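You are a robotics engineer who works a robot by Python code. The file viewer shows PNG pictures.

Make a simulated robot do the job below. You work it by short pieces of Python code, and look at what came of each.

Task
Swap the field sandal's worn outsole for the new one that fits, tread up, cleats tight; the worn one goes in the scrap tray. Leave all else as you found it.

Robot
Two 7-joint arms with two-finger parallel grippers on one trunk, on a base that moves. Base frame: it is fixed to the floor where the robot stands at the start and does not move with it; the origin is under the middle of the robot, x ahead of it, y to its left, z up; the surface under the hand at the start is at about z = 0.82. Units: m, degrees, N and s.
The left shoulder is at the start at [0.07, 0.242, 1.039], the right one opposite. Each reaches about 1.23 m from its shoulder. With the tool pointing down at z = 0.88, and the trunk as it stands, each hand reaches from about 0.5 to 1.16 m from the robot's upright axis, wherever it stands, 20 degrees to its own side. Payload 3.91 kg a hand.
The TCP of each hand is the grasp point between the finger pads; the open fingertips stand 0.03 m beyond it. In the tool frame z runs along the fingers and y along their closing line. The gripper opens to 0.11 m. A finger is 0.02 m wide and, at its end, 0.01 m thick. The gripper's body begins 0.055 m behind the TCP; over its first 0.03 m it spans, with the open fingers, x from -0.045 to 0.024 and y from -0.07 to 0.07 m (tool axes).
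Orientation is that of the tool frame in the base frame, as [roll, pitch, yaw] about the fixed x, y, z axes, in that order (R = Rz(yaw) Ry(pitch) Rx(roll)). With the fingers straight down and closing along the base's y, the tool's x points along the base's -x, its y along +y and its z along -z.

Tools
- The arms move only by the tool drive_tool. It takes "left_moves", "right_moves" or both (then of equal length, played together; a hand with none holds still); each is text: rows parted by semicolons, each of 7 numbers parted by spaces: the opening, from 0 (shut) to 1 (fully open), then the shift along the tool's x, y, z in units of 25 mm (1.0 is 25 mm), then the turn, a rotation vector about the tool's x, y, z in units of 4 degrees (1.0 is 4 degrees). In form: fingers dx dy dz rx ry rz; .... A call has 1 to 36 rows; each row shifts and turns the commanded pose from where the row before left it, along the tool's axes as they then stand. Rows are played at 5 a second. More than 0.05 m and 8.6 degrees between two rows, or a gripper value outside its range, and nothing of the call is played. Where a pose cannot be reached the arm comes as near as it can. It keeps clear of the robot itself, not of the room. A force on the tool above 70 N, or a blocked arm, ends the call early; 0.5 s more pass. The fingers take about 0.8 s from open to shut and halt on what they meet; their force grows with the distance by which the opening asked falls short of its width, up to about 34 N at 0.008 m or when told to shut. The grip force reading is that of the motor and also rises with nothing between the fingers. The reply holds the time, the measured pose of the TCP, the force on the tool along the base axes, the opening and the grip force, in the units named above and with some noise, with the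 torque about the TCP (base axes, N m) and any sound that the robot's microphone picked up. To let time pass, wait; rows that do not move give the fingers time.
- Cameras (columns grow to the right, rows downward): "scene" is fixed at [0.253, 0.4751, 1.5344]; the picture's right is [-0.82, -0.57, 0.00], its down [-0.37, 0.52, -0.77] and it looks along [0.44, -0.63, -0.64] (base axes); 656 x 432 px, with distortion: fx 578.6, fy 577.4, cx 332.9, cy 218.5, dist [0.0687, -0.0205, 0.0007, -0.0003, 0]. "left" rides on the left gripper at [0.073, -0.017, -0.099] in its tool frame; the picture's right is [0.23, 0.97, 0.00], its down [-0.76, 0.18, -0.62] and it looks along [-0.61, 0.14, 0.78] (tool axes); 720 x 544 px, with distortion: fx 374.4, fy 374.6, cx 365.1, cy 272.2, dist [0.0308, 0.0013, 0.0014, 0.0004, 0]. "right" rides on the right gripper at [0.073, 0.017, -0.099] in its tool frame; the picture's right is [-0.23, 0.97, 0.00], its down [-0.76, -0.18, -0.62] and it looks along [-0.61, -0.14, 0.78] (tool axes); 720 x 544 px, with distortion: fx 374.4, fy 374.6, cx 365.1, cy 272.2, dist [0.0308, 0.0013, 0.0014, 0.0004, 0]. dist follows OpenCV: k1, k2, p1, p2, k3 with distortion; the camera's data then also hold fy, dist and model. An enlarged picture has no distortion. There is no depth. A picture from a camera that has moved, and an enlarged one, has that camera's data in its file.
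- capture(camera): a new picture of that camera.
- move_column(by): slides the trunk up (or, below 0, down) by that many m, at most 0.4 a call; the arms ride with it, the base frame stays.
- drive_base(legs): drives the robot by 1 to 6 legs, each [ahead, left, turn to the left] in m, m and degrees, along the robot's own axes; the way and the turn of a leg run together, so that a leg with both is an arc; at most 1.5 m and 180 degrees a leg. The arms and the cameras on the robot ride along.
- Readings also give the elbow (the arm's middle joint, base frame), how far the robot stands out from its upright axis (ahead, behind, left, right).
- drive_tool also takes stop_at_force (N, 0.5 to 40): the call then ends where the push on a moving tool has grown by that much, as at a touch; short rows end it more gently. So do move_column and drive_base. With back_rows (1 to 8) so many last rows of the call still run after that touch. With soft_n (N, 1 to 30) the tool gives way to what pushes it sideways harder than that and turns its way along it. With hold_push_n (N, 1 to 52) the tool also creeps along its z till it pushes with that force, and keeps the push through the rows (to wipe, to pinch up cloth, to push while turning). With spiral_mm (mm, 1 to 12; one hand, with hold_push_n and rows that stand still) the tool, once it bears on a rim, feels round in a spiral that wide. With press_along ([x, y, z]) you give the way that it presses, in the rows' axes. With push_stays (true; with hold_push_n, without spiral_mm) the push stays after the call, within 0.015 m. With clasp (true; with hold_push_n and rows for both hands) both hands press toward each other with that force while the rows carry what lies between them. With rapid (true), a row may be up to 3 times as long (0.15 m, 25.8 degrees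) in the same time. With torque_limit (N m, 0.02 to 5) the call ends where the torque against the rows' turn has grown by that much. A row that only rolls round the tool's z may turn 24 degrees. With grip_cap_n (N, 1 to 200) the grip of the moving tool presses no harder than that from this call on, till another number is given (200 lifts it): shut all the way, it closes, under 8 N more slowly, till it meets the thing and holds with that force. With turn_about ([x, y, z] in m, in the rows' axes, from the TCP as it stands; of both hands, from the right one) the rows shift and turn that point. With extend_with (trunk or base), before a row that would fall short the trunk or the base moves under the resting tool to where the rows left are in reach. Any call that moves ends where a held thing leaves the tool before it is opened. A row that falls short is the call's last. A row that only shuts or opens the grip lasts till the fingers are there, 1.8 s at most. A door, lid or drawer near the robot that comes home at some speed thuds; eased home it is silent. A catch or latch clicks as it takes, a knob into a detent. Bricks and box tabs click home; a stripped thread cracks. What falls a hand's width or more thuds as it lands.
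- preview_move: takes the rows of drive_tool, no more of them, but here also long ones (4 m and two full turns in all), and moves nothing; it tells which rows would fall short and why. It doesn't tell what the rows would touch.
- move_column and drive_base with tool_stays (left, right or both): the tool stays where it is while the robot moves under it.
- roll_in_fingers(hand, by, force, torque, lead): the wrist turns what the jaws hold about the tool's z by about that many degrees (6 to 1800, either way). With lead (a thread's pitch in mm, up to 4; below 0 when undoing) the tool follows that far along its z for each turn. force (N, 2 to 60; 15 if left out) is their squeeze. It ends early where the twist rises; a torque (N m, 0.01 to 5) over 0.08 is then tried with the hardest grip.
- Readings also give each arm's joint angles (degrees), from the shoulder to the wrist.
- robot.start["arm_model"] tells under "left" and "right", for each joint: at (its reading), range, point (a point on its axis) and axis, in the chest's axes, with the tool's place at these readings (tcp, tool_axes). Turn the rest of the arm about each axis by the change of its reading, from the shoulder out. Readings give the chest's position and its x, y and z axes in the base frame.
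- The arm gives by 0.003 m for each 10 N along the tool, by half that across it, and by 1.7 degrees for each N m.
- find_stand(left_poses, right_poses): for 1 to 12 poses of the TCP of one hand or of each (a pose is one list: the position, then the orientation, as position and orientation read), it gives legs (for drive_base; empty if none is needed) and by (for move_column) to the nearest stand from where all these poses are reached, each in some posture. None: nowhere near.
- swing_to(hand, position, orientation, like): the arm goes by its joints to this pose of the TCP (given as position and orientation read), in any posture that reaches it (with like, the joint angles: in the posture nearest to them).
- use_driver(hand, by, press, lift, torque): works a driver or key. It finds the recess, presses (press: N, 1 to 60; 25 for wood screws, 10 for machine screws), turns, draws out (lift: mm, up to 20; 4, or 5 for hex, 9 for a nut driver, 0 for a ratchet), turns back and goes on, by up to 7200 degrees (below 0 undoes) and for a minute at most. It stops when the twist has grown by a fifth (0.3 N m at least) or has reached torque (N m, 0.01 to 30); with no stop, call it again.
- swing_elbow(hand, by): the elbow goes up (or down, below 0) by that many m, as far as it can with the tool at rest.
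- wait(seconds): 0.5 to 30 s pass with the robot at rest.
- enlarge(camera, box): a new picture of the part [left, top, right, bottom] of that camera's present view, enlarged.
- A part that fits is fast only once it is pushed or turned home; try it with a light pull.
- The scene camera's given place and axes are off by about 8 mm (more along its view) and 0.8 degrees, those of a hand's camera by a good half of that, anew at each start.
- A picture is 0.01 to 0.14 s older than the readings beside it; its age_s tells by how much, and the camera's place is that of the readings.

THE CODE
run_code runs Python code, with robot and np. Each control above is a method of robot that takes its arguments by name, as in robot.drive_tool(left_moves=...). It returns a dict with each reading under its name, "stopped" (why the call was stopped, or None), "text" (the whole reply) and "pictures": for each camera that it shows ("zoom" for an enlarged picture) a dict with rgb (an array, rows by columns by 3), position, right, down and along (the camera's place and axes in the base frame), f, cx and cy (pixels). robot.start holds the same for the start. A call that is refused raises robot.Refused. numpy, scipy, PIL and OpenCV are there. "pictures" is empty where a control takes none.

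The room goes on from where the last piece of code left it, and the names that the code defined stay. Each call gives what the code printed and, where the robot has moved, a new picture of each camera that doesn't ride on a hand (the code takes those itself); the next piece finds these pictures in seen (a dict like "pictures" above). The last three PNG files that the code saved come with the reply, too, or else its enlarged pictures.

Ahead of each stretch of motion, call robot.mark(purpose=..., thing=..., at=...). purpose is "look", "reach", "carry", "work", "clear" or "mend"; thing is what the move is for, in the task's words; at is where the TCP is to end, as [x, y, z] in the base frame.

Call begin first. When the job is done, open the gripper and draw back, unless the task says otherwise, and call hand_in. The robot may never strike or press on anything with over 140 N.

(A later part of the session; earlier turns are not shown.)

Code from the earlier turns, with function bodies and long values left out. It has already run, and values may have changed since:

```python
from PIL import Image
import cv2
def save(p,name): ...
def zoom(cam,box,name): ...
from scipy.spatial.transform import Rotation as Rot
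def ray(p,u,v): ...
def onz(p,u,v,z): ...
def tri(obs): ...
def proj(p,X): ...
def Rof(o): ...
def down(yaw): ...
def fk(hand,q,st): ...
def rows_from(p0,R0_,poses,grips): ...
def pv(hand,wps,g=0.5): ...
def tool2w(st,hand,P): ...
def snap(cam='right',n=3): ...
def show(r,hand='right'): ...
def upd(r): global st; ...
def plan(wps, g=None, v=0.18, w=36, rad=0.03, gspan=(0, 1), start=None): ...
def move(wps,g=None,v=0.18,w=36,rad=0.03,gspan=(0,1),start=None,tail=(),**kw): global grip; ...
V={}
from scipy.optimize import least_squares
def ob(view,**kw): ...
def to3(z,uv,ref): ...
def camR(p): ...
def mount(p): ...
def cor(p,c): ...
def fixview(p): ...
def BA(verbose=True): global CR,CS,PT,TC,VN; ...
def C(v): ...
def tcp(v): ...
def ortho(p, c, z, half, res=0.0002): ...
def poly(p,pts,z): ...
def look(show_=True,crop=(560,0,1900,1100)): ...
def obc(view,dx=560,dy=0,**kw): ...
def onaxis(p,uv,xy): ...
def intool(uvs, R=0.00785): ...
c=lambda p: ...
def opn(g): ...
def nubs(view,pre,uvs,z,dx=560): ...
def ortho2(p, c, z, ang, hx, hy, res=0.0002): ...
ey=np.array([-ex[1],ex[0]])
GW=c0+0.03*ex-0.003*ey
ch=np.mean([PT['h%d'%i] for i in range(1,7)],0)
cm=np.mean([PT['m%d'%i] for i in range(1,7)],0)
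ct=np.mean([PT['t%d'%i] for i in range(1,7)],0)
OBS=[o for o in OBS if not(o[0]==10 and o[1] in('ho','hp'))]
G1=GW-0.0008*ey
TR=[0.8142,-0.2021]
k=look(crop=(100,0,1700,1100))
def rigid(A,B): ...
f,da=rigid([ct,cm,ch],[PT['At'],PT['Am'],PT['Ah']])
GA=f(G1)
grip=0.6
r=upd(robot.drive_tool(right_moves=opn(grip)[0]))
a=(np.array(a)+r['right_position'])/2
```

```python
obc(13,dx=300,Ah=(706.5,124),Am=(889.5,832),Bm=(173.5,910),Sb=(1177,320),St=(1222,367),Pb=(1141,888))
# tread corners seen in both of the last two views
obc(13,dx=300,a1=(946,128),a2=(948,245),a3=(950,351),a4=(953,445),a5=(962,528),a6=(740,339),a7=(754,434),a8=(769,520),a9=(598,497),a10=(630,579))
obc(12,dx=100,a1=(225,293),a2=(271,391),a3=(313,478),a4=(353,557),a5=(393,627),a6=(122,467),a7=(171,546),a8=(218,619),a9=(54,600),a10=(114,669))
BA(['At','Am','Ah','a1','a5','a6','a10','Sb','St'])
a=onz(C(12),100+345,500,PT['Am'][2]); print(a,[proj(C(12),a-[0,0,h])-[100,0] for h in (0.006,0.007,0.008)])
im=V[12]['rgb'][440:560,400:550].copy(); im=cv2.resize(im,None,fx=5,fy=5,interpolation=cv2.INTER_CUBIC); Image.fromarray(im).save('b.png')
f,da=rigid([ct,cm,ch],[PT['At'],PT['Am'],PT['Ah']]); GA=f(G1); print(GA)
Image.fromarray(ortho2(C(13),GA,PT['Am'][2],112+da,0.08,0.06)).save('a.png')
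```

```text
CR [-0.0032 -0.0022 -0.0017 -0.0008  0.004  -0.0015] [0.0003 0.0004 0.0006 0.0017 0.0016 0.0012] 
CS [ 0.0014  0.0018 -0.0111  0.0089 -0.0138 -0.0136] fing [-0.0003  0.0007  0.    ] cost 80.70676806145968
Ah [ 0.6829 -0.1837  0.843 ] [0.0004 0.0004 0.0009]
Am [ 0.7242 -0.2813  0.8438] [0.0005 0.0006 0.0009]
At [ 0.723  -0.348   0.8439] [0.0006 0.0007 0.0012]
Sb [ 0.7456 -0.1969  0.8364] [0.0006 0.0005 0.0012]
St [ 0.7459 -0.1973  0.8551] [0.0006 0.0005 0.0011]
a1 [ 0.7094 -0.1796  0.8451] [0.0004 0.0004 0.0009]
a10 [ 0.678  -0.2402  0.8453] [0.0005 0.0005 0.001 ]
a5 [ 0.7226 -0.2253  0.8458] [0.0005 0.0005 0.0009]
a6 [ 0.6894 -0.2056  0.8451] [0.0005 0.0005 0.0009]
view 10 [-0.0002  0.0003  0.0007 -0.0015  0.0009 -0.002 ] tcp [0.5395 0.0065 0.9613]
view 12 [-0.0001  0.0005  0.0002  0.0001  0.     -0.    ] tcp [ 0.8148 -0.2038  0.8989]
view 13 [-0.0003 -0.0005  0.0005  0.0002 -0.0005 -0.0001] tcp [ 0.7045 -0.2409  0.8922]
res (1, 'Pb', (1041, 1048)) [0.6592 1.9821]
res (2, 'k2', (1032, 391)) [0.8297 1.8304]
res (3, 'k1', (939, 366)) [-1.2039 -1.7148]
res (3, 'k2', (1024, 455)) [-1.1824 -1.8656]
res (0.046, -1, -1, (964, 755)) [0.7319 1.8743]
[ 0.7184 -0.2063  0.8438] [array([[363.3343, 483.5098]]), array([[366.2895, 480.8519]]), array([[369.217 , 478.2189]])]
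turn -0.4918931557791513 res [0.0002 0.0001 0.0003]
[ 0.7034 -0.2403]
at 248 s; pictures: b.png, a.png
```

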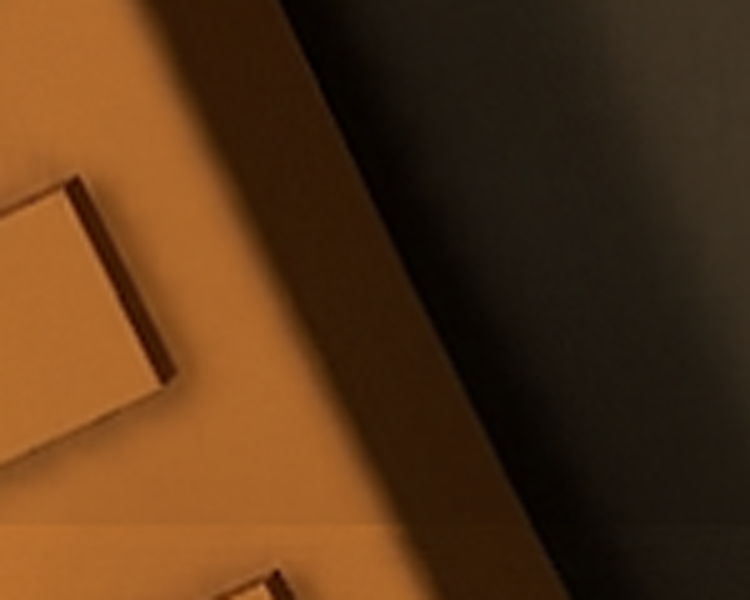

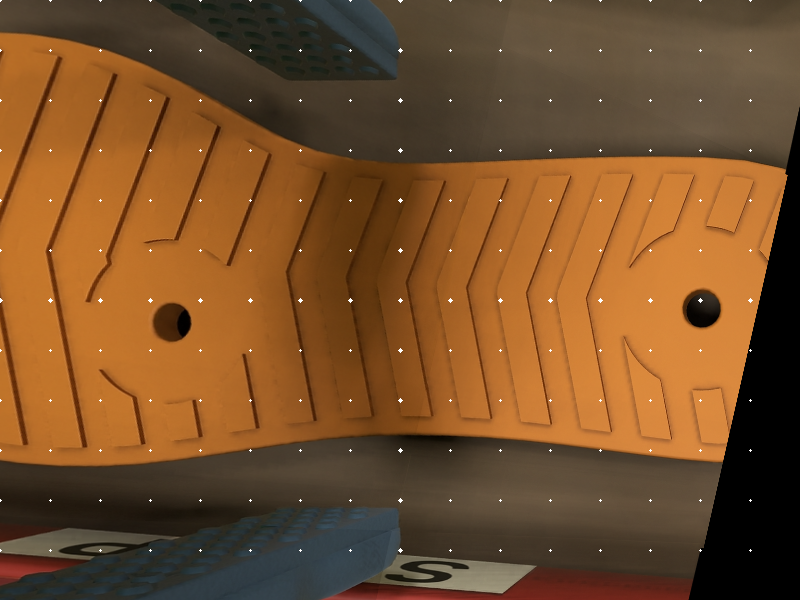

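```python
robot.mark(purpose='reach',thing='new outsole that fits',at=[*GA,0.868])
move([[*GA,0.868,112+da]],g=0.59,v=0.06,gspan=(0,0.3),start=tcp(13))
grip=0.38; r=upd(robot.drive_tool(right_moves=opn(grip)[0]))
assert 0.05<r['right_gripper_width']<0.058
robot.mark(purpose='carry',thing='new outsole that fits',at=[*G1,0.932])
r=move([[*GA,0.945,112+da],[0.685,-0.21,0.968,112],[0.632,-0.115,0.968,112]],v=0.14,start=(np.array([*GA,0.868]),down(112+da)))
look(crop=(200,0,1800,1100))
```

```text
t 249.7 stopped None | position=[0.7031, -0.2395, 0.8677] orientation=[180.0, 0.3, 111.2] force=[-0.1, 0.2, -0.1] moment=[0.01, 0.0, 0.0] gripper_width=0.0645 grasp_force=0.1 joint angles=[89.5, 53.8, -87.0, 114.8, -89.8, 92.5, -50.3] elbow=[0.4163, -0.657, 1.0416]
  > right joints allow a turn about the tool's z of: [220.0, -120.0]
t 250.5 stopped None | position=[0.7014, -0.2393, 0.8689] orientation=[180.0, 0.3, 111.2] force=[0.7, 1.1, 2.4] moment=[-0.05, -0.06, 0.05] gripper_width=0.0552 grasp_force=34.1 joint angles=[89.6, 53.8, -87.0, 114.8, -89.7, 92.5, -50.2] elbow=[0.4163, -0.657, 1.0416]
  > right joints allow a turn about the tool's z of: [220.0, -120.0]
t 253.4 stopped None | position=[0.6325, -0.1134, 0.9689] orientation=[-179.9, 0.3, 111.7] force=[-0.4, 0.0, -1.4] moment=[0.02, 0.0, 0.0] gripper_width=0.0552 grasp_force=33.4 joint angles=[96.3, 43.7, -83.1, 120.7, -80.7, 97.4, -33.8] elbow=[0.482, -0.5892, 1.0954]
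  > right joints allow a turn about the tool's z of: [210.0, -130.0]
view 14 tcp prior [ 0.632  -0.1131  0.969 ] cam-derived [ 0.6315 -0.1129  0.9691]
crop origin (200, 0)
at 253 s; pictures: scene, v.png
```

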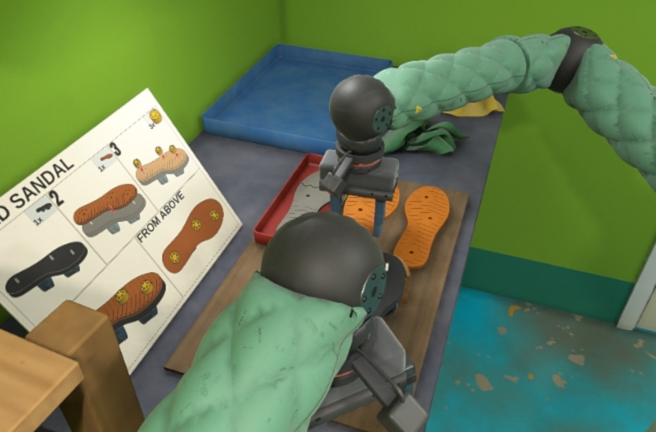

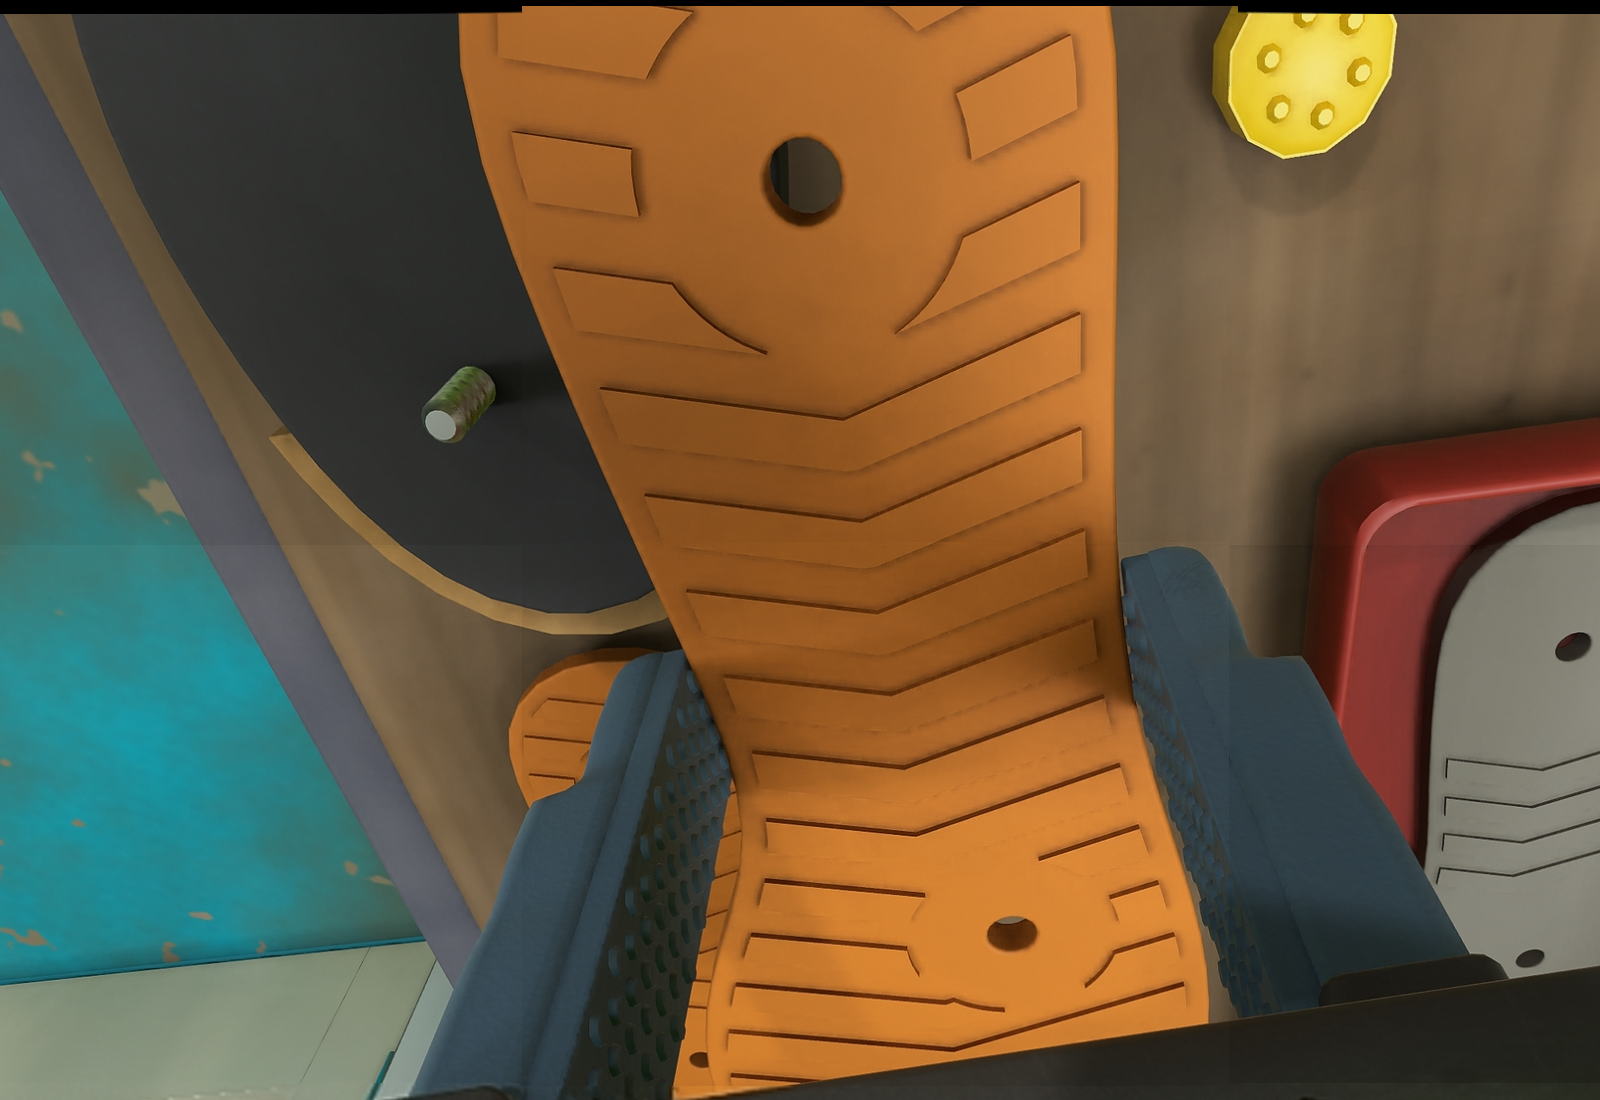

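```python
nubs(7,'p',[(93,755),(128,763),(143,792),(124,810),(90,803),(74,776)],0.846)
nubs(11,'p',[(1376,740),(1408,743),(1410,768),(1381,791),(1350,788),(1347,762)],0.846,300)
nubs(14,'p',[(1272,60),(1307,17),(1354,22),(1363,74),(1325,117),(1281,111)],0.846,200)
nubs(10,'q',[(1438,481),(1480,465),(1503,489),(1483,525),(1444,540),(1420,518)],0.846,300)
nubs(11,'q',[(1419,498),(1461,482),(1484,506),(1464,542),(1424,557),(1401,535)],0.846,300)
nubs(10,'r',[(1510,144),(1560,123),(1587,155),(1561,207),(1514,226),(1488,197)],0.846,300)
nubs(11,'r',[(1493,160),(1544,138),(1570,171),(1544,223),(1495,243),(1469,212)],0.846,300)
obc(14,dx=200,co=(269,437))
SOLE={k:PT[k].copy() for k in ['At','Am','Ah']+['a%d'%i for i in range(1,11)]}
BA(['co','p1','q1','r1'])
ZS=0.917
print('toe',onz(C(14),640,425,ZS),onz(C(7),716,251,ZS),tri([(C(14),640,425),(C(7),716,251)]),ct)
print('mid',onz(C(10),1221,843,ZS),cm); print('heel',onz(C(10),1041,125,ZS),onz(C(11),1003,135,ZS),ch)
def pnp_sole(d,dx):
    ks=list(d); X=np.array([SOLE[k] for k in ks]); uv=np.array([d[k] for k in ks])+[dx,0]; R0_=down(112+da).inv(); o=np.array([*GA,0.868])
    T=lambda x,X:Rot.from_rotvec(x[3:]).apply(R0_.apply(X-o))+x[:3]
    s=least_squares(lambda x:(proj(TC,T(x,X))-uv).ravel(),np.zeros(6),x_scale=1e-3); print('pnp',s.x[:3],np.degrees(s.x[3:]),'rms',s.fun.std())
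    return T(s.x,np.array([SOLE[k] for k in ('At','Am','Ah')]))
HT=pnp_sole(dict(Ah=(803.5,181.5),Am=(1011.5,933.5),a1=(1080,183),a2=(1081,314),a3=(1083,431),a4=(1086,532),a5=(1094,621),a6=(844,421),a7=(861,523),a8=(877,614),a9=(686,592),a10=(722,678)),200); print(HT)
```

```text
p centre [ 0.688  -0.0448  0.846 ] R 0.007802911569872469 ang 1.539899512232229
p centre [ 0.6886 -0.0443  0.846 ] R 0.007851639355404045 ang 2.383465069349422
p centre [ 0.6891 -0.0455  0.846 ] R 0.007658983124747312 ang 2.213431020100191
q centre [0.6711 0.0132 0.846 ] R 0.00781481257584993 ang -27.528549230787025
q centre [0.6721 0.0142 0.846 ] R 0.00781247694714902 ang -27.53493416156188
r centre [0.6538 0.0689 0.846 ] R 0.007710927782142901 ang -27.45146193167892
r centre [0.6549 0.0701 0.846 ] R 0.007781172193559327 ang -27.99780004920498
CR [-0.0031 -0.002  -0.0017  0.0006  0.0036 -0.0017] [0.0002 0.0004 0.0006 0.0015 0.0013 0.0012] 
CS [ 0.0008  0.0013 -0.0109  0.0083 -0.0131 -0.0138] fing [-0.0003  0.0007  0.    ] cost 89.21850885475982
co [ 0.5296 -0.114   0.8939] [0.0003 0.0004 0.0008]
p1 [ 0.6848 -0.0384  0.845 ] [0.0007 0.0004 0.0011]
q1 [0.7076 0.0058 0.792 ] [0.0267 0.0115 0.0395]
r1 [0.7229 0.0735 0.7304] [0.0385 0.0021 0.0646]
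view 12 [-0.      0.0004  0.0003  0.0001  0.      0.    ] tcp [ 0.8148 -0.2037  0.8988]
view 13 [-0.0004 -0.0005  0.0006  0.0002 -0.0005 -0.0002] tcp [ 0.7044 -0.2409  0.8921]
view 14 [-0.0005 -0.0001 -0.0007  0.0004  0.0001 -0.0008] tcp [ 0.6314 -0.1126  0.9694]
res (1, 'Pb', (1041, 1048)) [0.6414 2.0801]
res (2, 'k2', (1032, 391)) [0.8259 1.8256]
res (3, 'k1', (939, 366)) [-1.203  -1.7187]
res (3, 'k2', (1024, 455)) [-1.1825 -1.8473]
res (6, 'k7', (1112, 754)) [ 2.049  -0.2063]
res (0.046, -1, -1, (964, 755)) [0.7321 1.8864]
toe [ 0.5643 -0.0984  0.917 ] [ 0.5643 -0.1001  0.917 ] (array([ 0.5642, -0.0995,  0.9161]), [0.0007175762820778285, 0.0007175762820777923]) [ 0.5639 -0.0999  0.9236]
mid [ 0.5642 -0.0324  0.917 ] [ 0.5646 -0.0331  0.9235]
heel [0.522  0.0648 0.917 ] [0.5229 0.0663 0.917 ] [0.5223 0.0646 0.9241]
pnp [-0.0015  0.0003  0.0011] [ 0.0881  0.3135 -0.3988] rms 0.5208807408968735
[[-0.1089 -0.0203  0.0258]
 [-0.0472  0.0049  0.0256]
 [ 0.0588  0.0015  0.0258]]
at 253 s; pictures: none, as the robot has not moved
```

```python
STUD=np.array([[0.5643,-0.0986],[0.5647,-0.0318],[0.5226,0.0661]])
f,dy=rigid(down(112).apply(HT),STUD); T1=f([0,0]); Y1=112+dy; print(T1,Y1)
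r=move([[T1[0]+0.004,T1[1]-0.005,0.966,Y1],[*T1,0.954,Y1]],v=0.12,rad=0.015,start=tcp(14))
look(crop=(300,0,1950,1100))
```

```text
turn -0.4078701776882488 res [0.0003 0.0002 0.0004]
[0.5429 0.0104] 111.59212982231175
t 255.7 stopped None | position=[0.5406, 0.0086, 0.9515] orientation=[179.8, -0.4, 111.5] force=[-0.2, -0.5, -0.4] moment=[0.08, 0.01, 0.01] gripper_width=0.0552 grasp_force=33.8 joint angles=[96.5, 31.5, -84.0, 126.7, -80.5, 93.8, -15.8] elbow=[0.548, -0.4971, 1.106]
  > right joints allow a turn about the tool's z of: [190.0, -150.0]
view 15 tcp prior [0.5411 0.0083 0.9517] cam-derived [0.5416 0.0081 0.9519]
crop origin (300, 0)
at 256 s; pictures: scene, v.png
```

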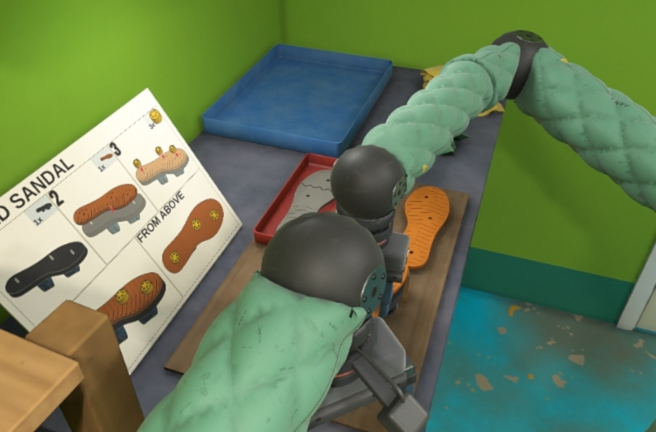

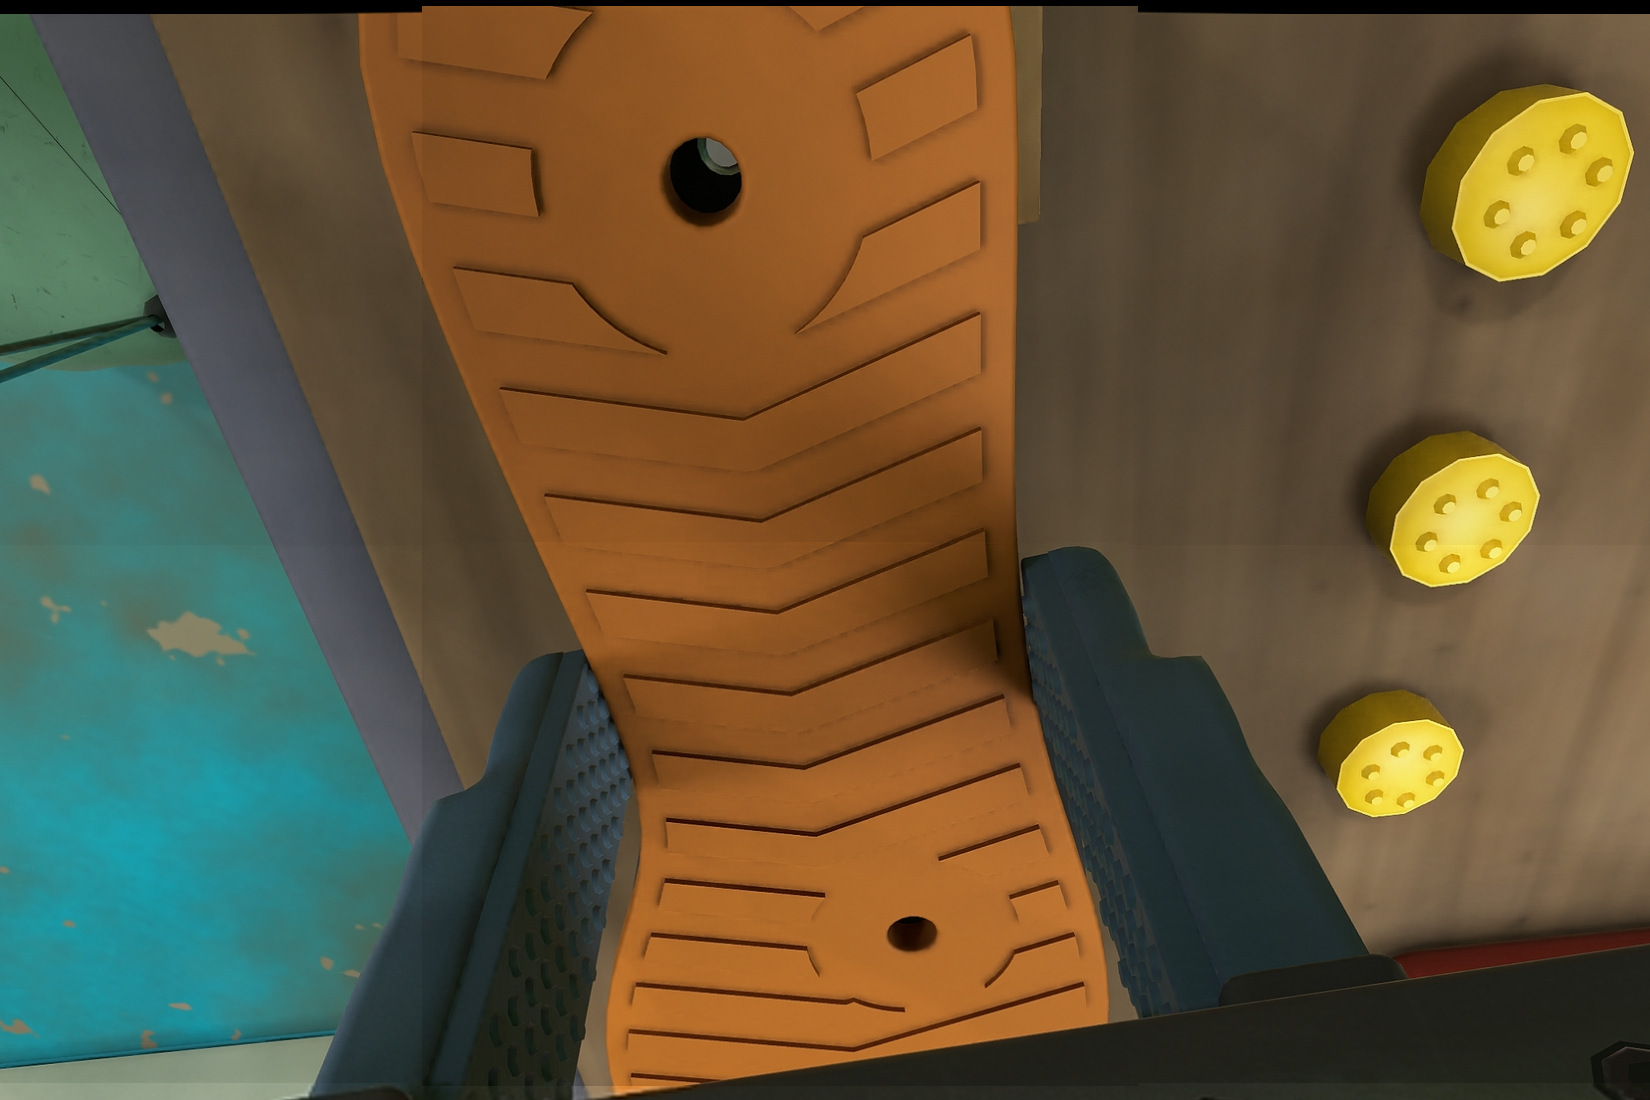

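```python
OBS=[o for o in OBS if o[1][0] not in 'qr']
for v,a_,b_,c_ in ((15,[(1403,752),(1436,755),(1438,781),(1408,803),(1376,800),(1373,775)],[(1448,506),(1491,490),(1515,514),(1495,551),(1453,566),(1429,544)],[(1525,162),(1577,140),(1604,173),(1578,226),(1528,247),(1501,215)]),):
    for x in (a_,b_,c_): nubs(v,'',x,0.846,300)
s=onz(C(15),1024,146,ZS); p,R=tcp(15); h=p+R.apply(HT); print(s,h, s-h[2])
pest=p+np.r_[STUD[2]-s[:2],0]; print(pest)
r=move([[*T1,0.9517,Y1]],v=0.02,start=(pest,R))
look(crop=(300,0,1950,1100))
```

```text
centre [ 0.6868 -0.0438  0.846 ] R 0.0077817315446228295 ang 1.8896875238706128
 centre [0.6705 0.0142 0.846 ] R 0.007824148691696646 ang -27.61809620471013
 centre [0.6535 0.0697 0.846 ] R 0.007729895060889427 ang -27.698879795851614
[0.5222 0.0658 0.917 ] [[ 0.5624 -0.1003  0.9252]
 [ 0.563  -0.0336  0.9259]
 [ 0.5209  0.0637  0.9262]] [ 0.0014  0.0021 -0.0092]
[0.5415 0.0086 0.9517]
t 256.3 stopped None | position=[0.5425, 0.0108, 0.9531] orientation=[179.8, 0.2, 111.6] force=[-0.1, -0.2, -1.8] moment=[-0.02, 0.05, -0.02] gripper_width=0.0552 grasp_force=33.9 joint angles=[96.7, 31.1, -84.1, 126.4, -80.6, 94.1, -15.7] elbow=[0.5471, -0.4949, 1.1078]
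  > right joints allow a turn about the tool's z of: [190.0, -150.0]
view 16 tcp prior [0.542  0.0112 0.9532] cam-derived [0.5415 0.0116 0.9532]
crop origin (300, 0)
at 256 s; pictures: scene, v.png
```

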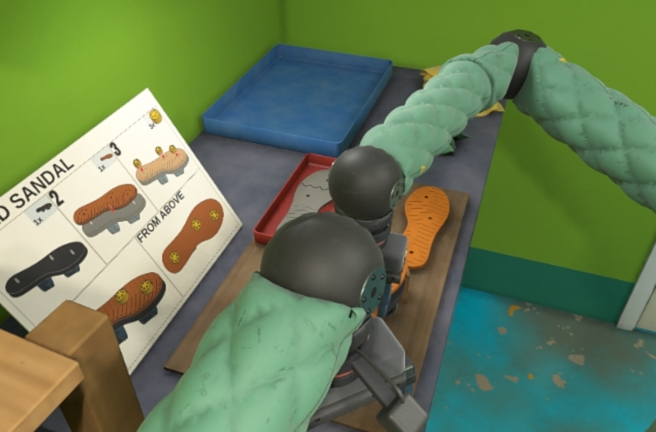

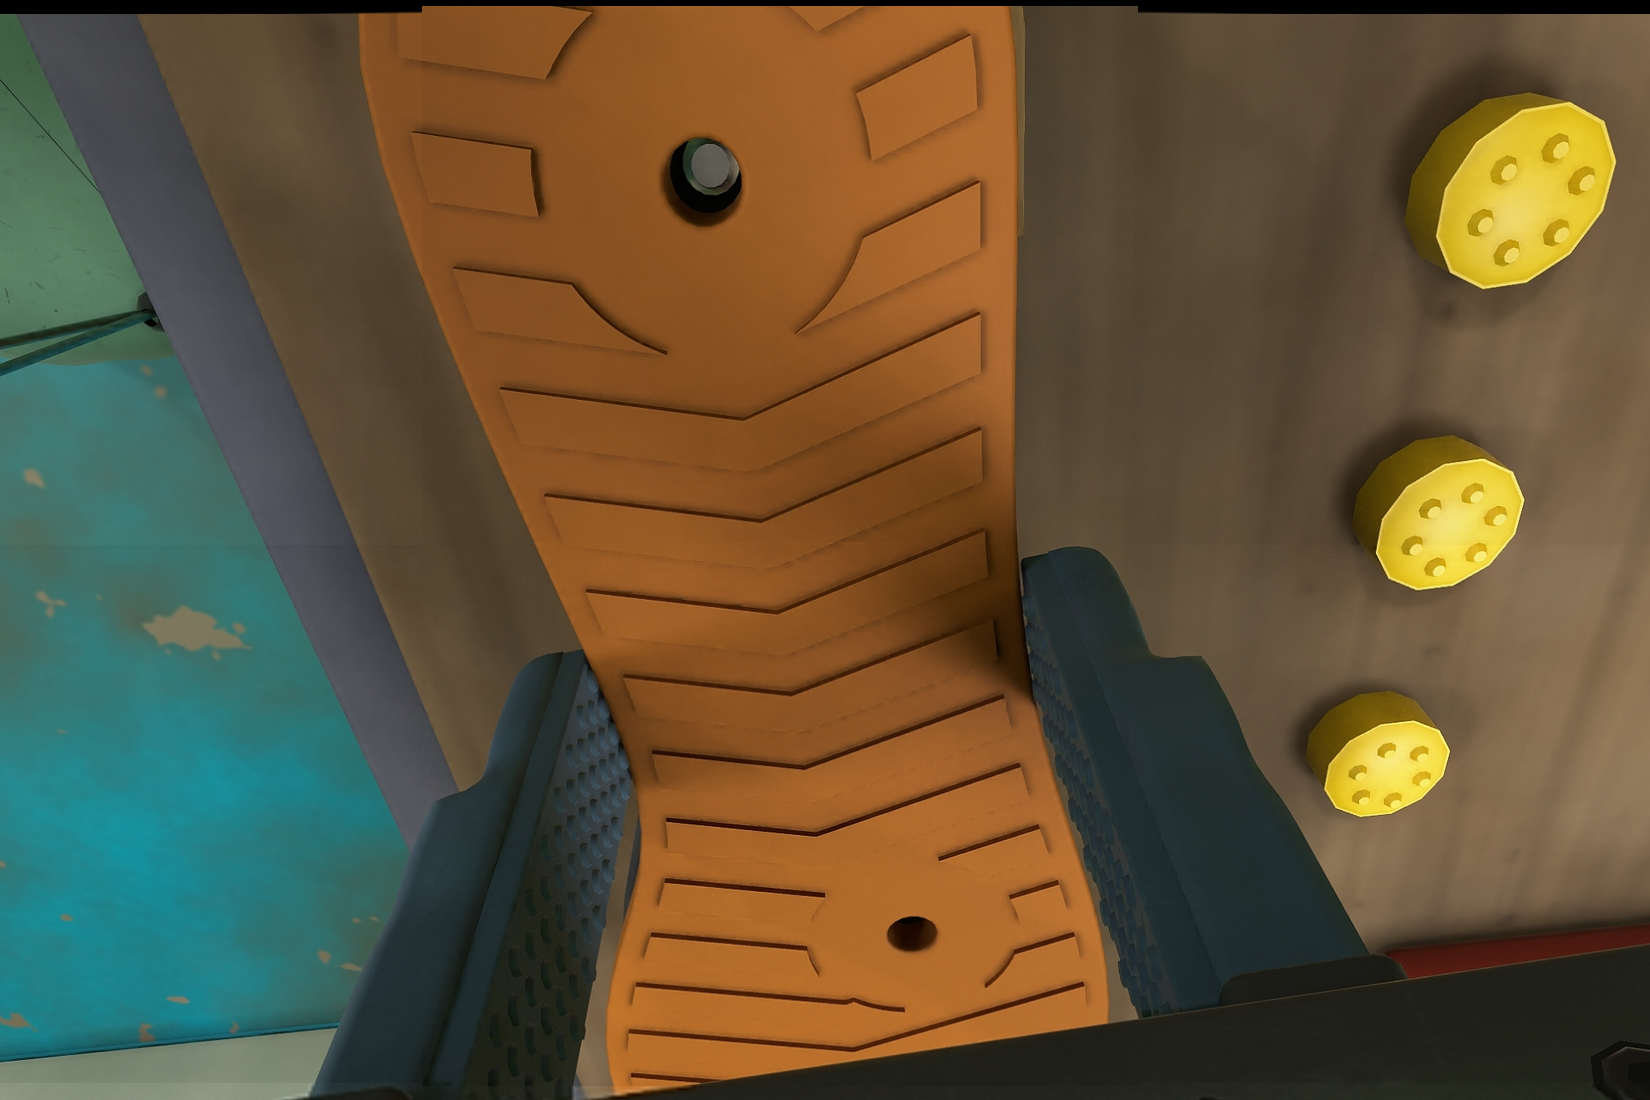

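```python
s=onz(C(16),1011,166,ZS); p,R=tcp(16); h=p+R.apply(HT); print(s-h[2])
pest=p+np.r_[STUD[2]-s[:2],0]; print(pest)
r=move([[*T1,0.950,Y1],[*T1,0.928,Y1]],v=0.015,rad=0.002,start=(pest,R),stop_at_force=6)
look(crop=(300,0,1950,1100))
```

```text
[ 0.0002 -0.0001 -0.0102]
[0.5424 0.011  0.9532]
t 258.9 stopped stopped in row 10 (right hand): the force on the tool changed by as much as was asked; the commanded pose now lies on the row's line, as far along as the tool got | position=[0.5438, 0.0099, 0.9331] orientation=[179.8, 0.2, 112.1] force=[0.9, -0.6, -1.7] moment=[0.04, 0.01, -0.03] gripper_width=0.0552 grasp_force=33.6 joint angles=[95.2, 31.2, -85.1, 126.8, -82.5, 93.5, -16.1] elbow=[0.5487, -0.4933, 1.0935]
  > right joints allow a turn about the tool's z of: [190.0, -150.0]
  > stopped in row 10 (right hand): the force on the tool changed by as much as was asked; the commanded pose now lies on the row's line, as far along as the tool got
view 17 tcp prior [0.5444 0.0094 0.9335] cam-derived [0.5451 0.0089 0.934 ]
crop origin (300, 0)
at 259 s; pictures: scene, v.png
```

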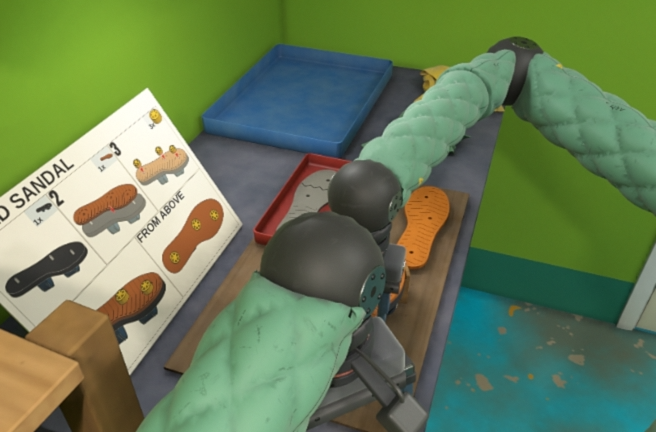

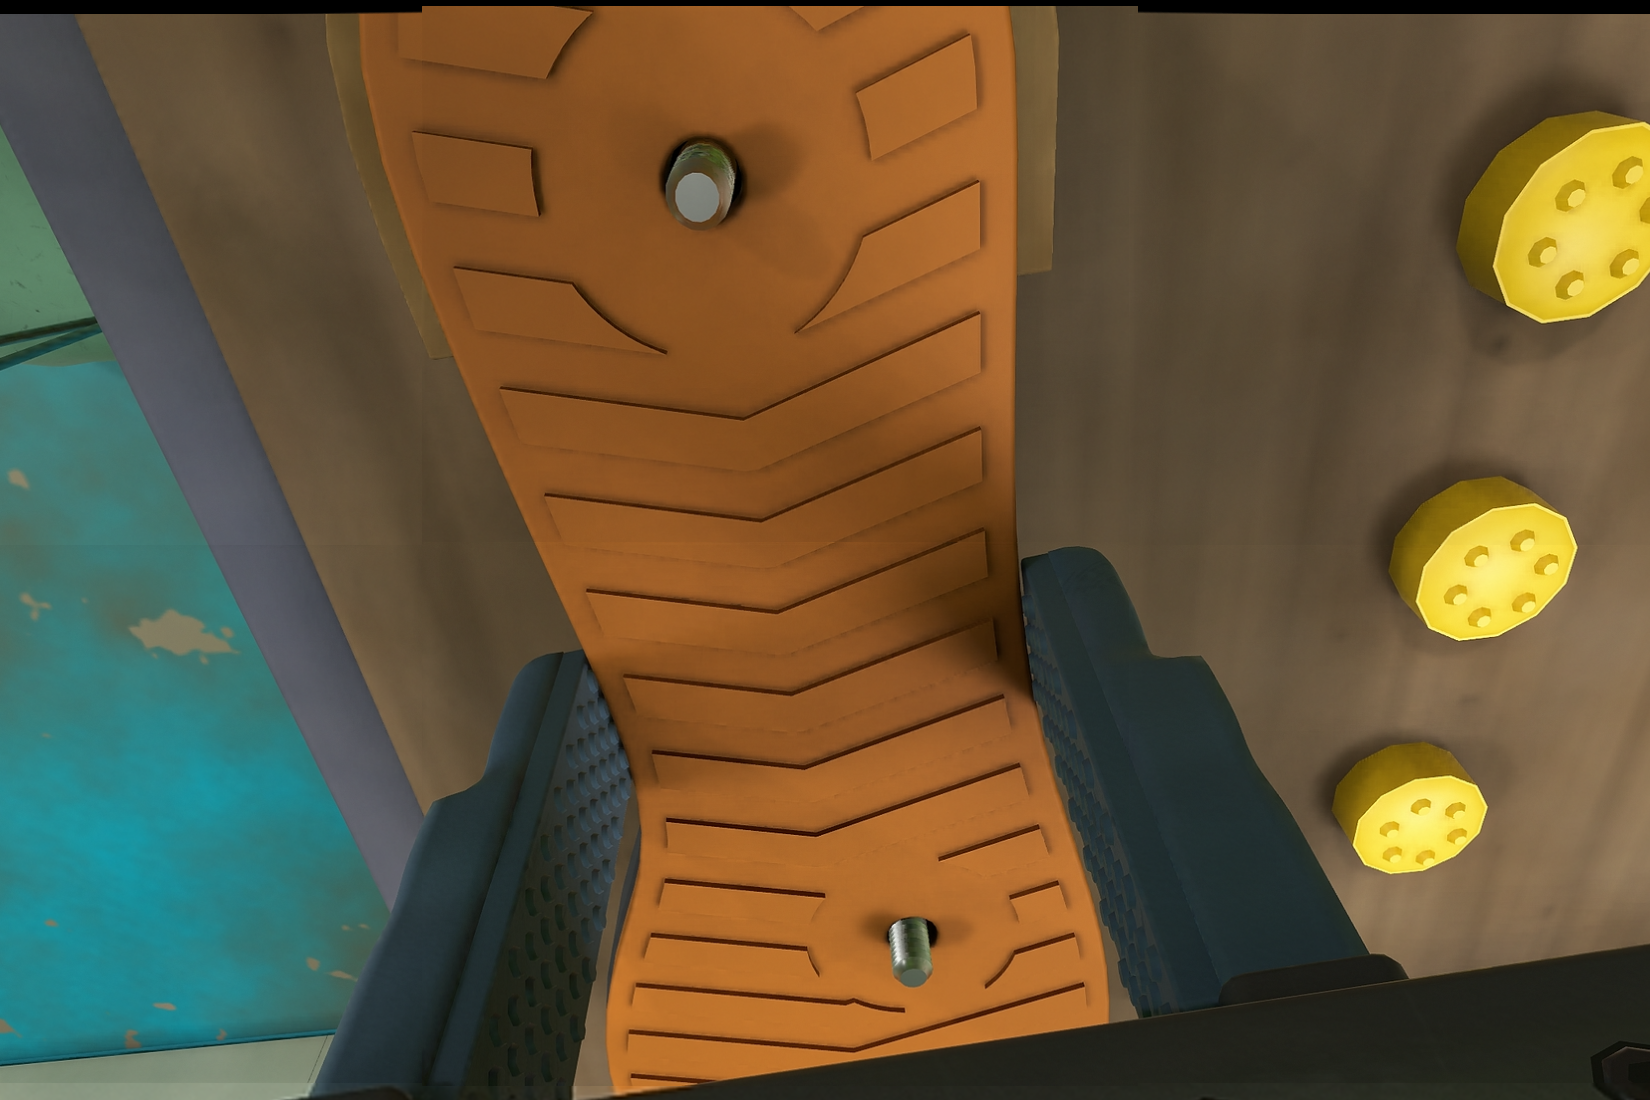

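```python
QP={1:np.array([0.6885,-0.0447]),2:np.array([0.6717,0.0135]),3:np.array([0.6548,0.0695])}
robot.mark(purpose='clear',thing='new outsole that fits',at=[0.5438,0.0099,0.9333])
grip=0.62; r=upd(robot.drive_tool(right_moves=opn(grip)[0]))
robot.mark(purpose='reach',thing='middle cleat',at=[*QP[2],0.863])
move([[0.5438,0.0099,0.98,114],[*QP[2],0.965,160],[*QP[2],0.885,167.4]],g=0.38,gspan=(0.25,0.7),v=0.15,rad=0.03,start=(np.array([0.5438,0.0099,0.9333]),Rof(r['right_orientation'])))
look(crop=(500,300,1700,1100))
```

```text
t 259.6 stopped None | position=[0.5446, 0.0093, 0.9333] orientation=[179.9, 0.2, 112.1] force=[-0.1, -0.3, -0.1] moment=[-0.01, 0.0, 0.02] gripper_width=0.0682 grasp_force=0.0 joint angles=[95.2, 31.3, -85.1, 126.8, -82.5, 93.5, -16.2] elbow=[0.5483, -0.492, 1.0937]
  > right joints allow a turn about the tool's z of: [190.0, -150.0]
t 262.7 stopped None | position=[0.6703, 0.0122, 0.8858] orientation=[-179.9, -0.3, 167.2] force=[0.3, -0.2, -0.2] moment=[-0.01, -0.01, 0.01] gripper_width=0.0422 grasp_force=0.1 joint angles=[89.6, 29.6, -85.0, 111.8, -88.8, 94.4, -84.9] elbow=[0.5568, -0.4774, 1.0413]
  > right joints allow a turn about the tool's z of: [260.0, -80.0]
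view 18 tcp prior [0.67   0.0121 0.8853] cam-derived [0.6697 0.0121 0.8848]
crop origin (500, 300)
at 263 s; pictures: scene, v.png
```

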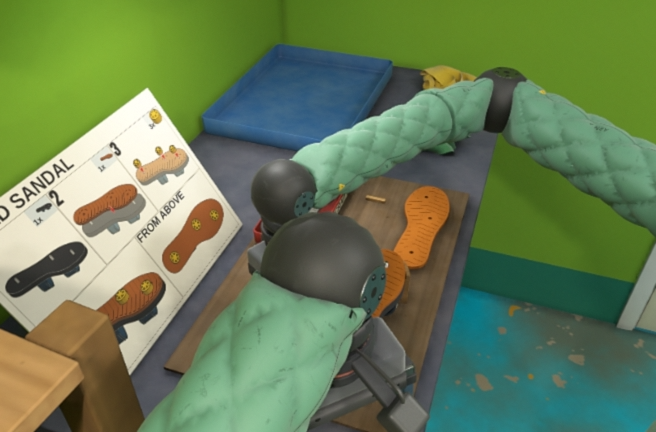

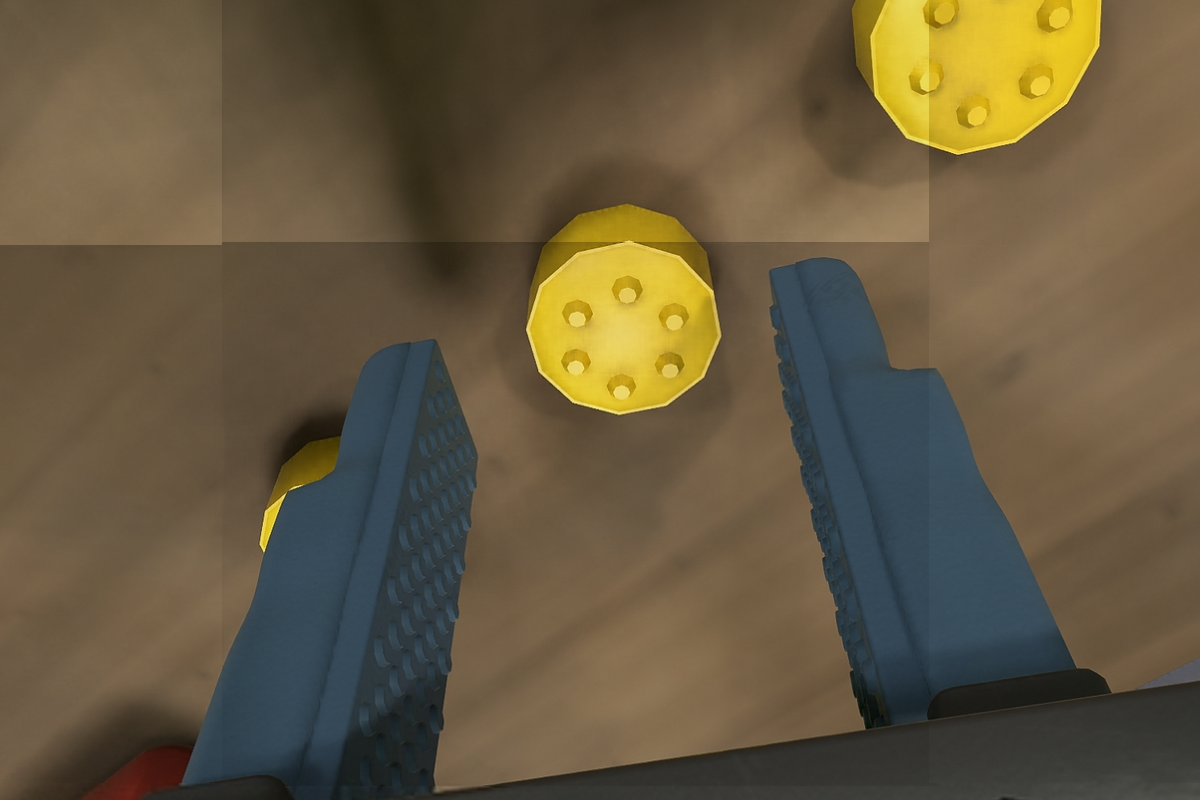

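```python
def cleat_at(cam,uvs,dx,dy,z0,R=0.00783):
    def g(z):
        Q=np.array([onz(cam,u+dx,v+dy,z) for u,v in uvs]); m=Q.mean(0); return m,np.linalg.norm(Q-m,axis=1).mean(),np.degrees(np.angle(((Q[:,0]-m[0]+1j*(Q[:,1]-m[1]))**6).sum()))/6
    m0,r0,a=g(z0); m1,r1,_=g(z0+0.001); m=g(z0+0.001*(R-r0)/(r1-r0))[0]; print('at given height',m0,'by size',m,'angle',a); return m0,m,a
m0,m,a=cleat_at(C(18),[(627,295),(675,323),(670,371),(622,393),(575,368),(577,319)],500,300,0.8457)
assert np.linalg.norm(m0[:2]-QP[2])<0.003
move([[*m0[:2],0.877,167.4],[*m0[:2],0.8643,167.4]],g=0.33,v=0.06,rad=0.005,start=tcp(18))
grip=0.15; r=upd(robot.drive_tool(right_moves=opn(grip)[0]))
assert 0.025<r['right_gripper_width']<0.028
robot.mark(purpose='carry',thing='middle cleat',at=[*STUD[1],0.947])
move([[*m0[:2],0.975,185],[*STUD[1],0.98,226],[*STUD[1],0.958,226]],v=0.15,rad=0.03,start=(np.array([*m0[:2],0.8643]),Rof(r['right_orientation'])))
look(crop=(400,0,2000,1100))
```

```text
at given height [0.6724 0.0126 0.8457] by size [0.6723 0.0126 0.8458] angle -27.937153356013564
t 263.8 stopped None | position=[0.6732, 0.0131, 0.8634] orientation=[180.0, -0.1, 167.4] force=[0.0, -0.7, -0.3] moment=[0.03, 0.02, 0.01] gripper_width=0.0361 grasp_force=0.1 joint angles=[88.4, 29.5, -85.9, 111.7, -90.5, 93.4, -85.5] elbow=[0.5592, -0.4763, 1.027]
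  > right joints allow a turn about the tool's z of: [260.0, -80.0]
t 264.3 stopped None | position=[0.6729, 0.0141, 0.8632] orientation=[-179.9, -0.1, 167.4] force=[-1.3, -0.5, -0.4] moment=[-0.01, -0.01, -0.01] gripper_width=0.0264 grasp_force=33.9 joint angles=[88.4, 29.5, -85.9, 111.6, -90.4, 93.5, -85.5] elbow=[0.5601, -0.4772, 1.0269]
  > right joints allow a turn about the tool's z of: [260.0, -80.0]
t 267.3 stopped None | position=[0.5647, -0.0325, 0.958] orientation=[-179.9, 0.3, -134.1] force=[-0.2, -0.4, 0.5] moment=[0.03, -0.01, -0.02] gripper_width=0.0264 grasp_force=34.4 joint angles=[91.8, 35.3, -77.7, 125.9, -81.7, 99.7, -134.5] elbow=[0.5335, -0.5252, 1.0634]
  > right joints allow a turn about the tool's z of: [310.0, -30.0]
view 19 tcp prior [ 0.5645 -0.0322  0.9579] cam-derived [ 0.5644 -0.0319  0.9578]
crop origin (400, 0)
at 267 s; pictures: scene, v.png
```

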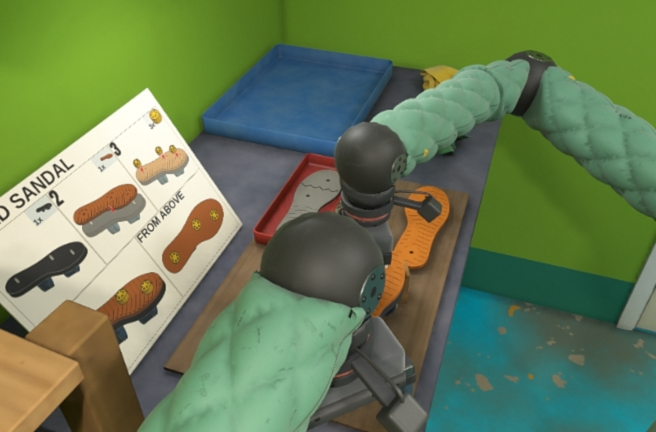

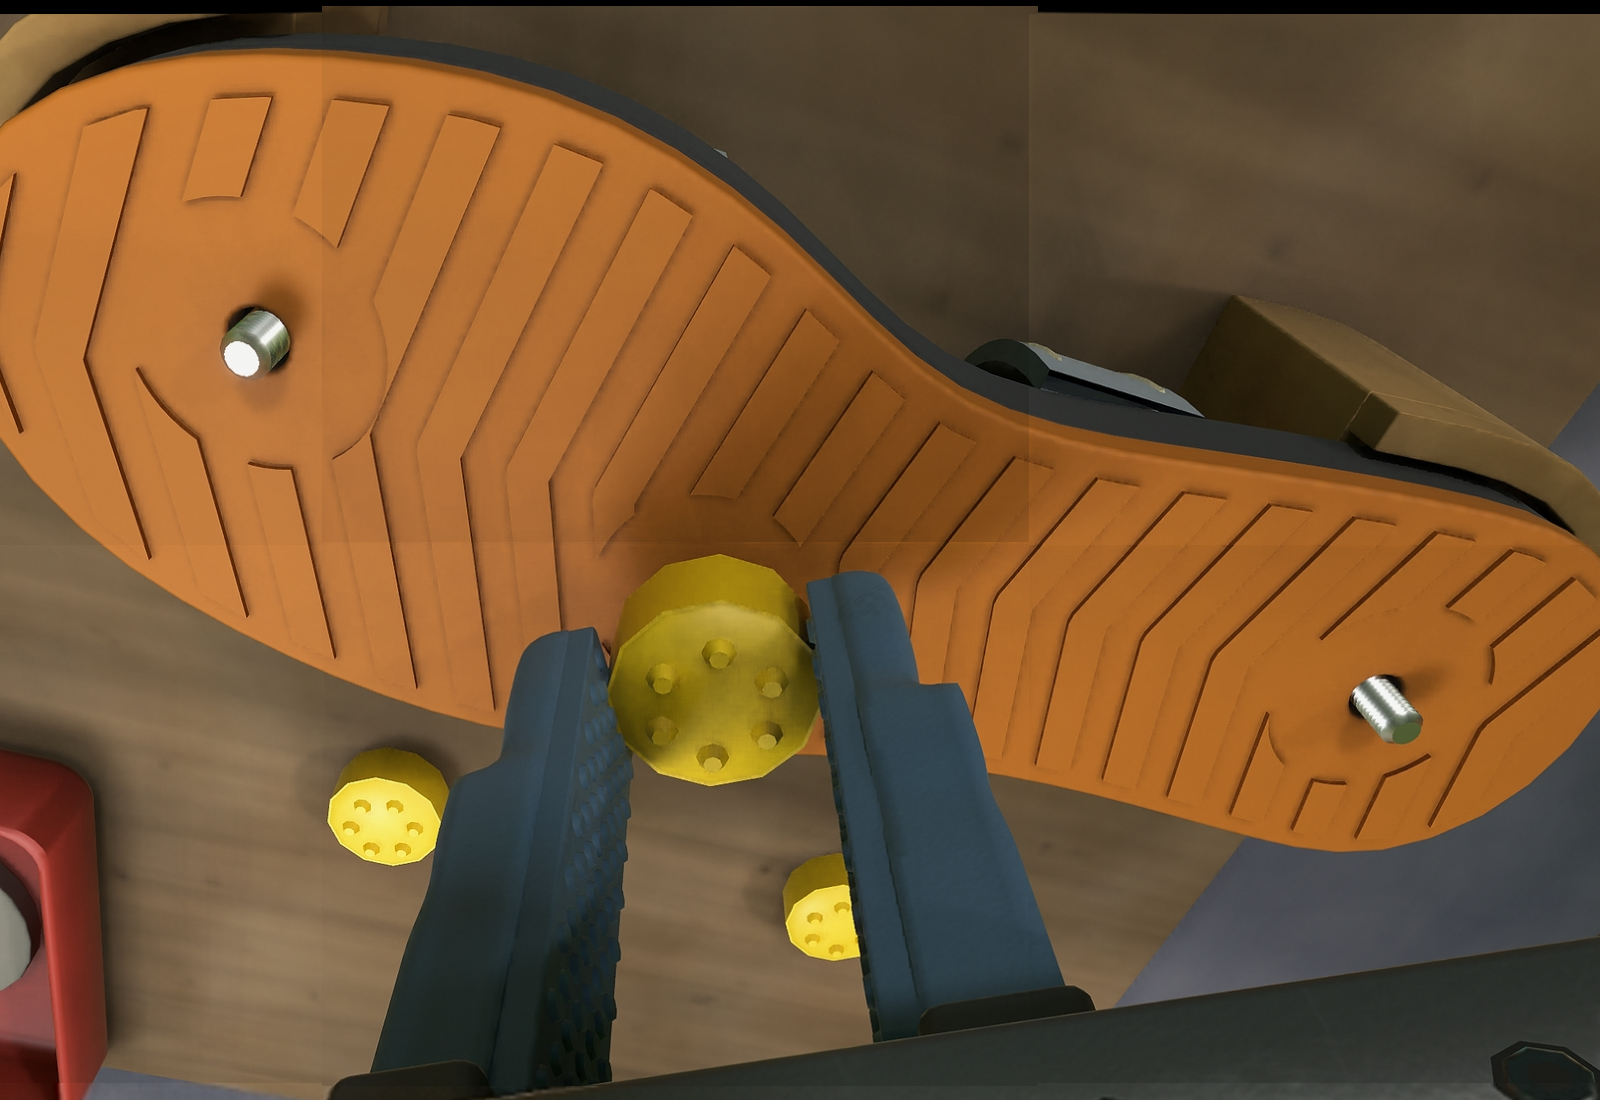

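```python
PAT=np.array([ct[:2],cm[:2],ch[:2]]); D=np.linalg.norm(PAT[0]-PAT[2])
for z in (0.916,0.917,0.918):
    a=onz(C(19),641,358,z);b=onz(C(19),1805,731,z); f,_=rigid(PAT[[0,2]],[a,b]); print(z,a,b,np.linalg.norm(a-b),D,f(PAT[1]))
m0,m,an=cleat_at(TC,[(719,660),(772,690),(768,742),(712,764),(661,737),(662,685)],400,0,0.0182)
p,R=tcp(19); print(p,p+R.apply(m+[0,0,0.0157]))
```

```text
turn 0.22625543336245604 res [0.0009 0.0009]
0.916 [ 0.5655 -0.1001  0.916 ] [0.5228 0.066  0.916 ] 0.17145320713482462 0.1696879834377225 [ 0.5657 -0.0324]
turn 0.22625543336246057 res [0.0003 0.0003]
0.917 [ 0.565  -0.0999  0.917 ] [0.5226 0.0649 0.917 ] 0.17023410897393723 0.1696879834377225 [ 0.5654 -0.0329]
turn 0.22625543336246856 res [0.0003 0.0003]
0.918 [ 0.5646 -0.0998  0.918 ] [0.5225 0.0639 0.918 ] 0.1690150108130498 0.1696879834377225 [ 0.5651 -0.0333]
at given height [0.0006 0.     0.0182] by size [-0.0002 -0.0001  0.0193] angle 15.633556462841733
[ 0.5645 -0.0322  0.9579] [ 0.5648 -0.032   0.9229]
at 267 s; pictures: none, as the robot has not moved
```

```python
S=np.array([0.5653,-0.0330])
r=move([[*S,0.954,226],[*S,0.942,226]],v=0.012,rad=0.002,start=tcp(19),stop_at_force=3)
look(crop=(400,0,2000,1100))
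```

```text
t 268.9 stopped stopped in row 5 (right hand): the force on the tool changed by as much as was asked; the commanded pose now lies on the row's line, as far along as the tool got | position=[0.5656, -0.033, 0.9511] orientation=[-180.0, 0.3, -134.0] force=[-1.0, 2.8, -0.1] moment=[0.08, 0.01, -0.02] gripper_width=0.0264 grasp_force=34.4 joint angles=[91.2, 35.6, -77.9, 126.1, -82.3, 99.4, -134.7] elbow=[0.5321, -0.5265, 1.0547]
  > right joints allow a turn about the tool's z of: [310.0, -30.0]
  > stopped in row 5 (right hand): the force on the tool changed by as much as was asked; the commanded pose now lies on the row's line, as far along as the tool got
view 20 tcp prior [ 0.5655 -0.033   0.9512] cam-derived [ 0.5655 -0.033   0.9513]
crop origin (400, 0)
at 269 s; pictures: scene, v.png
```

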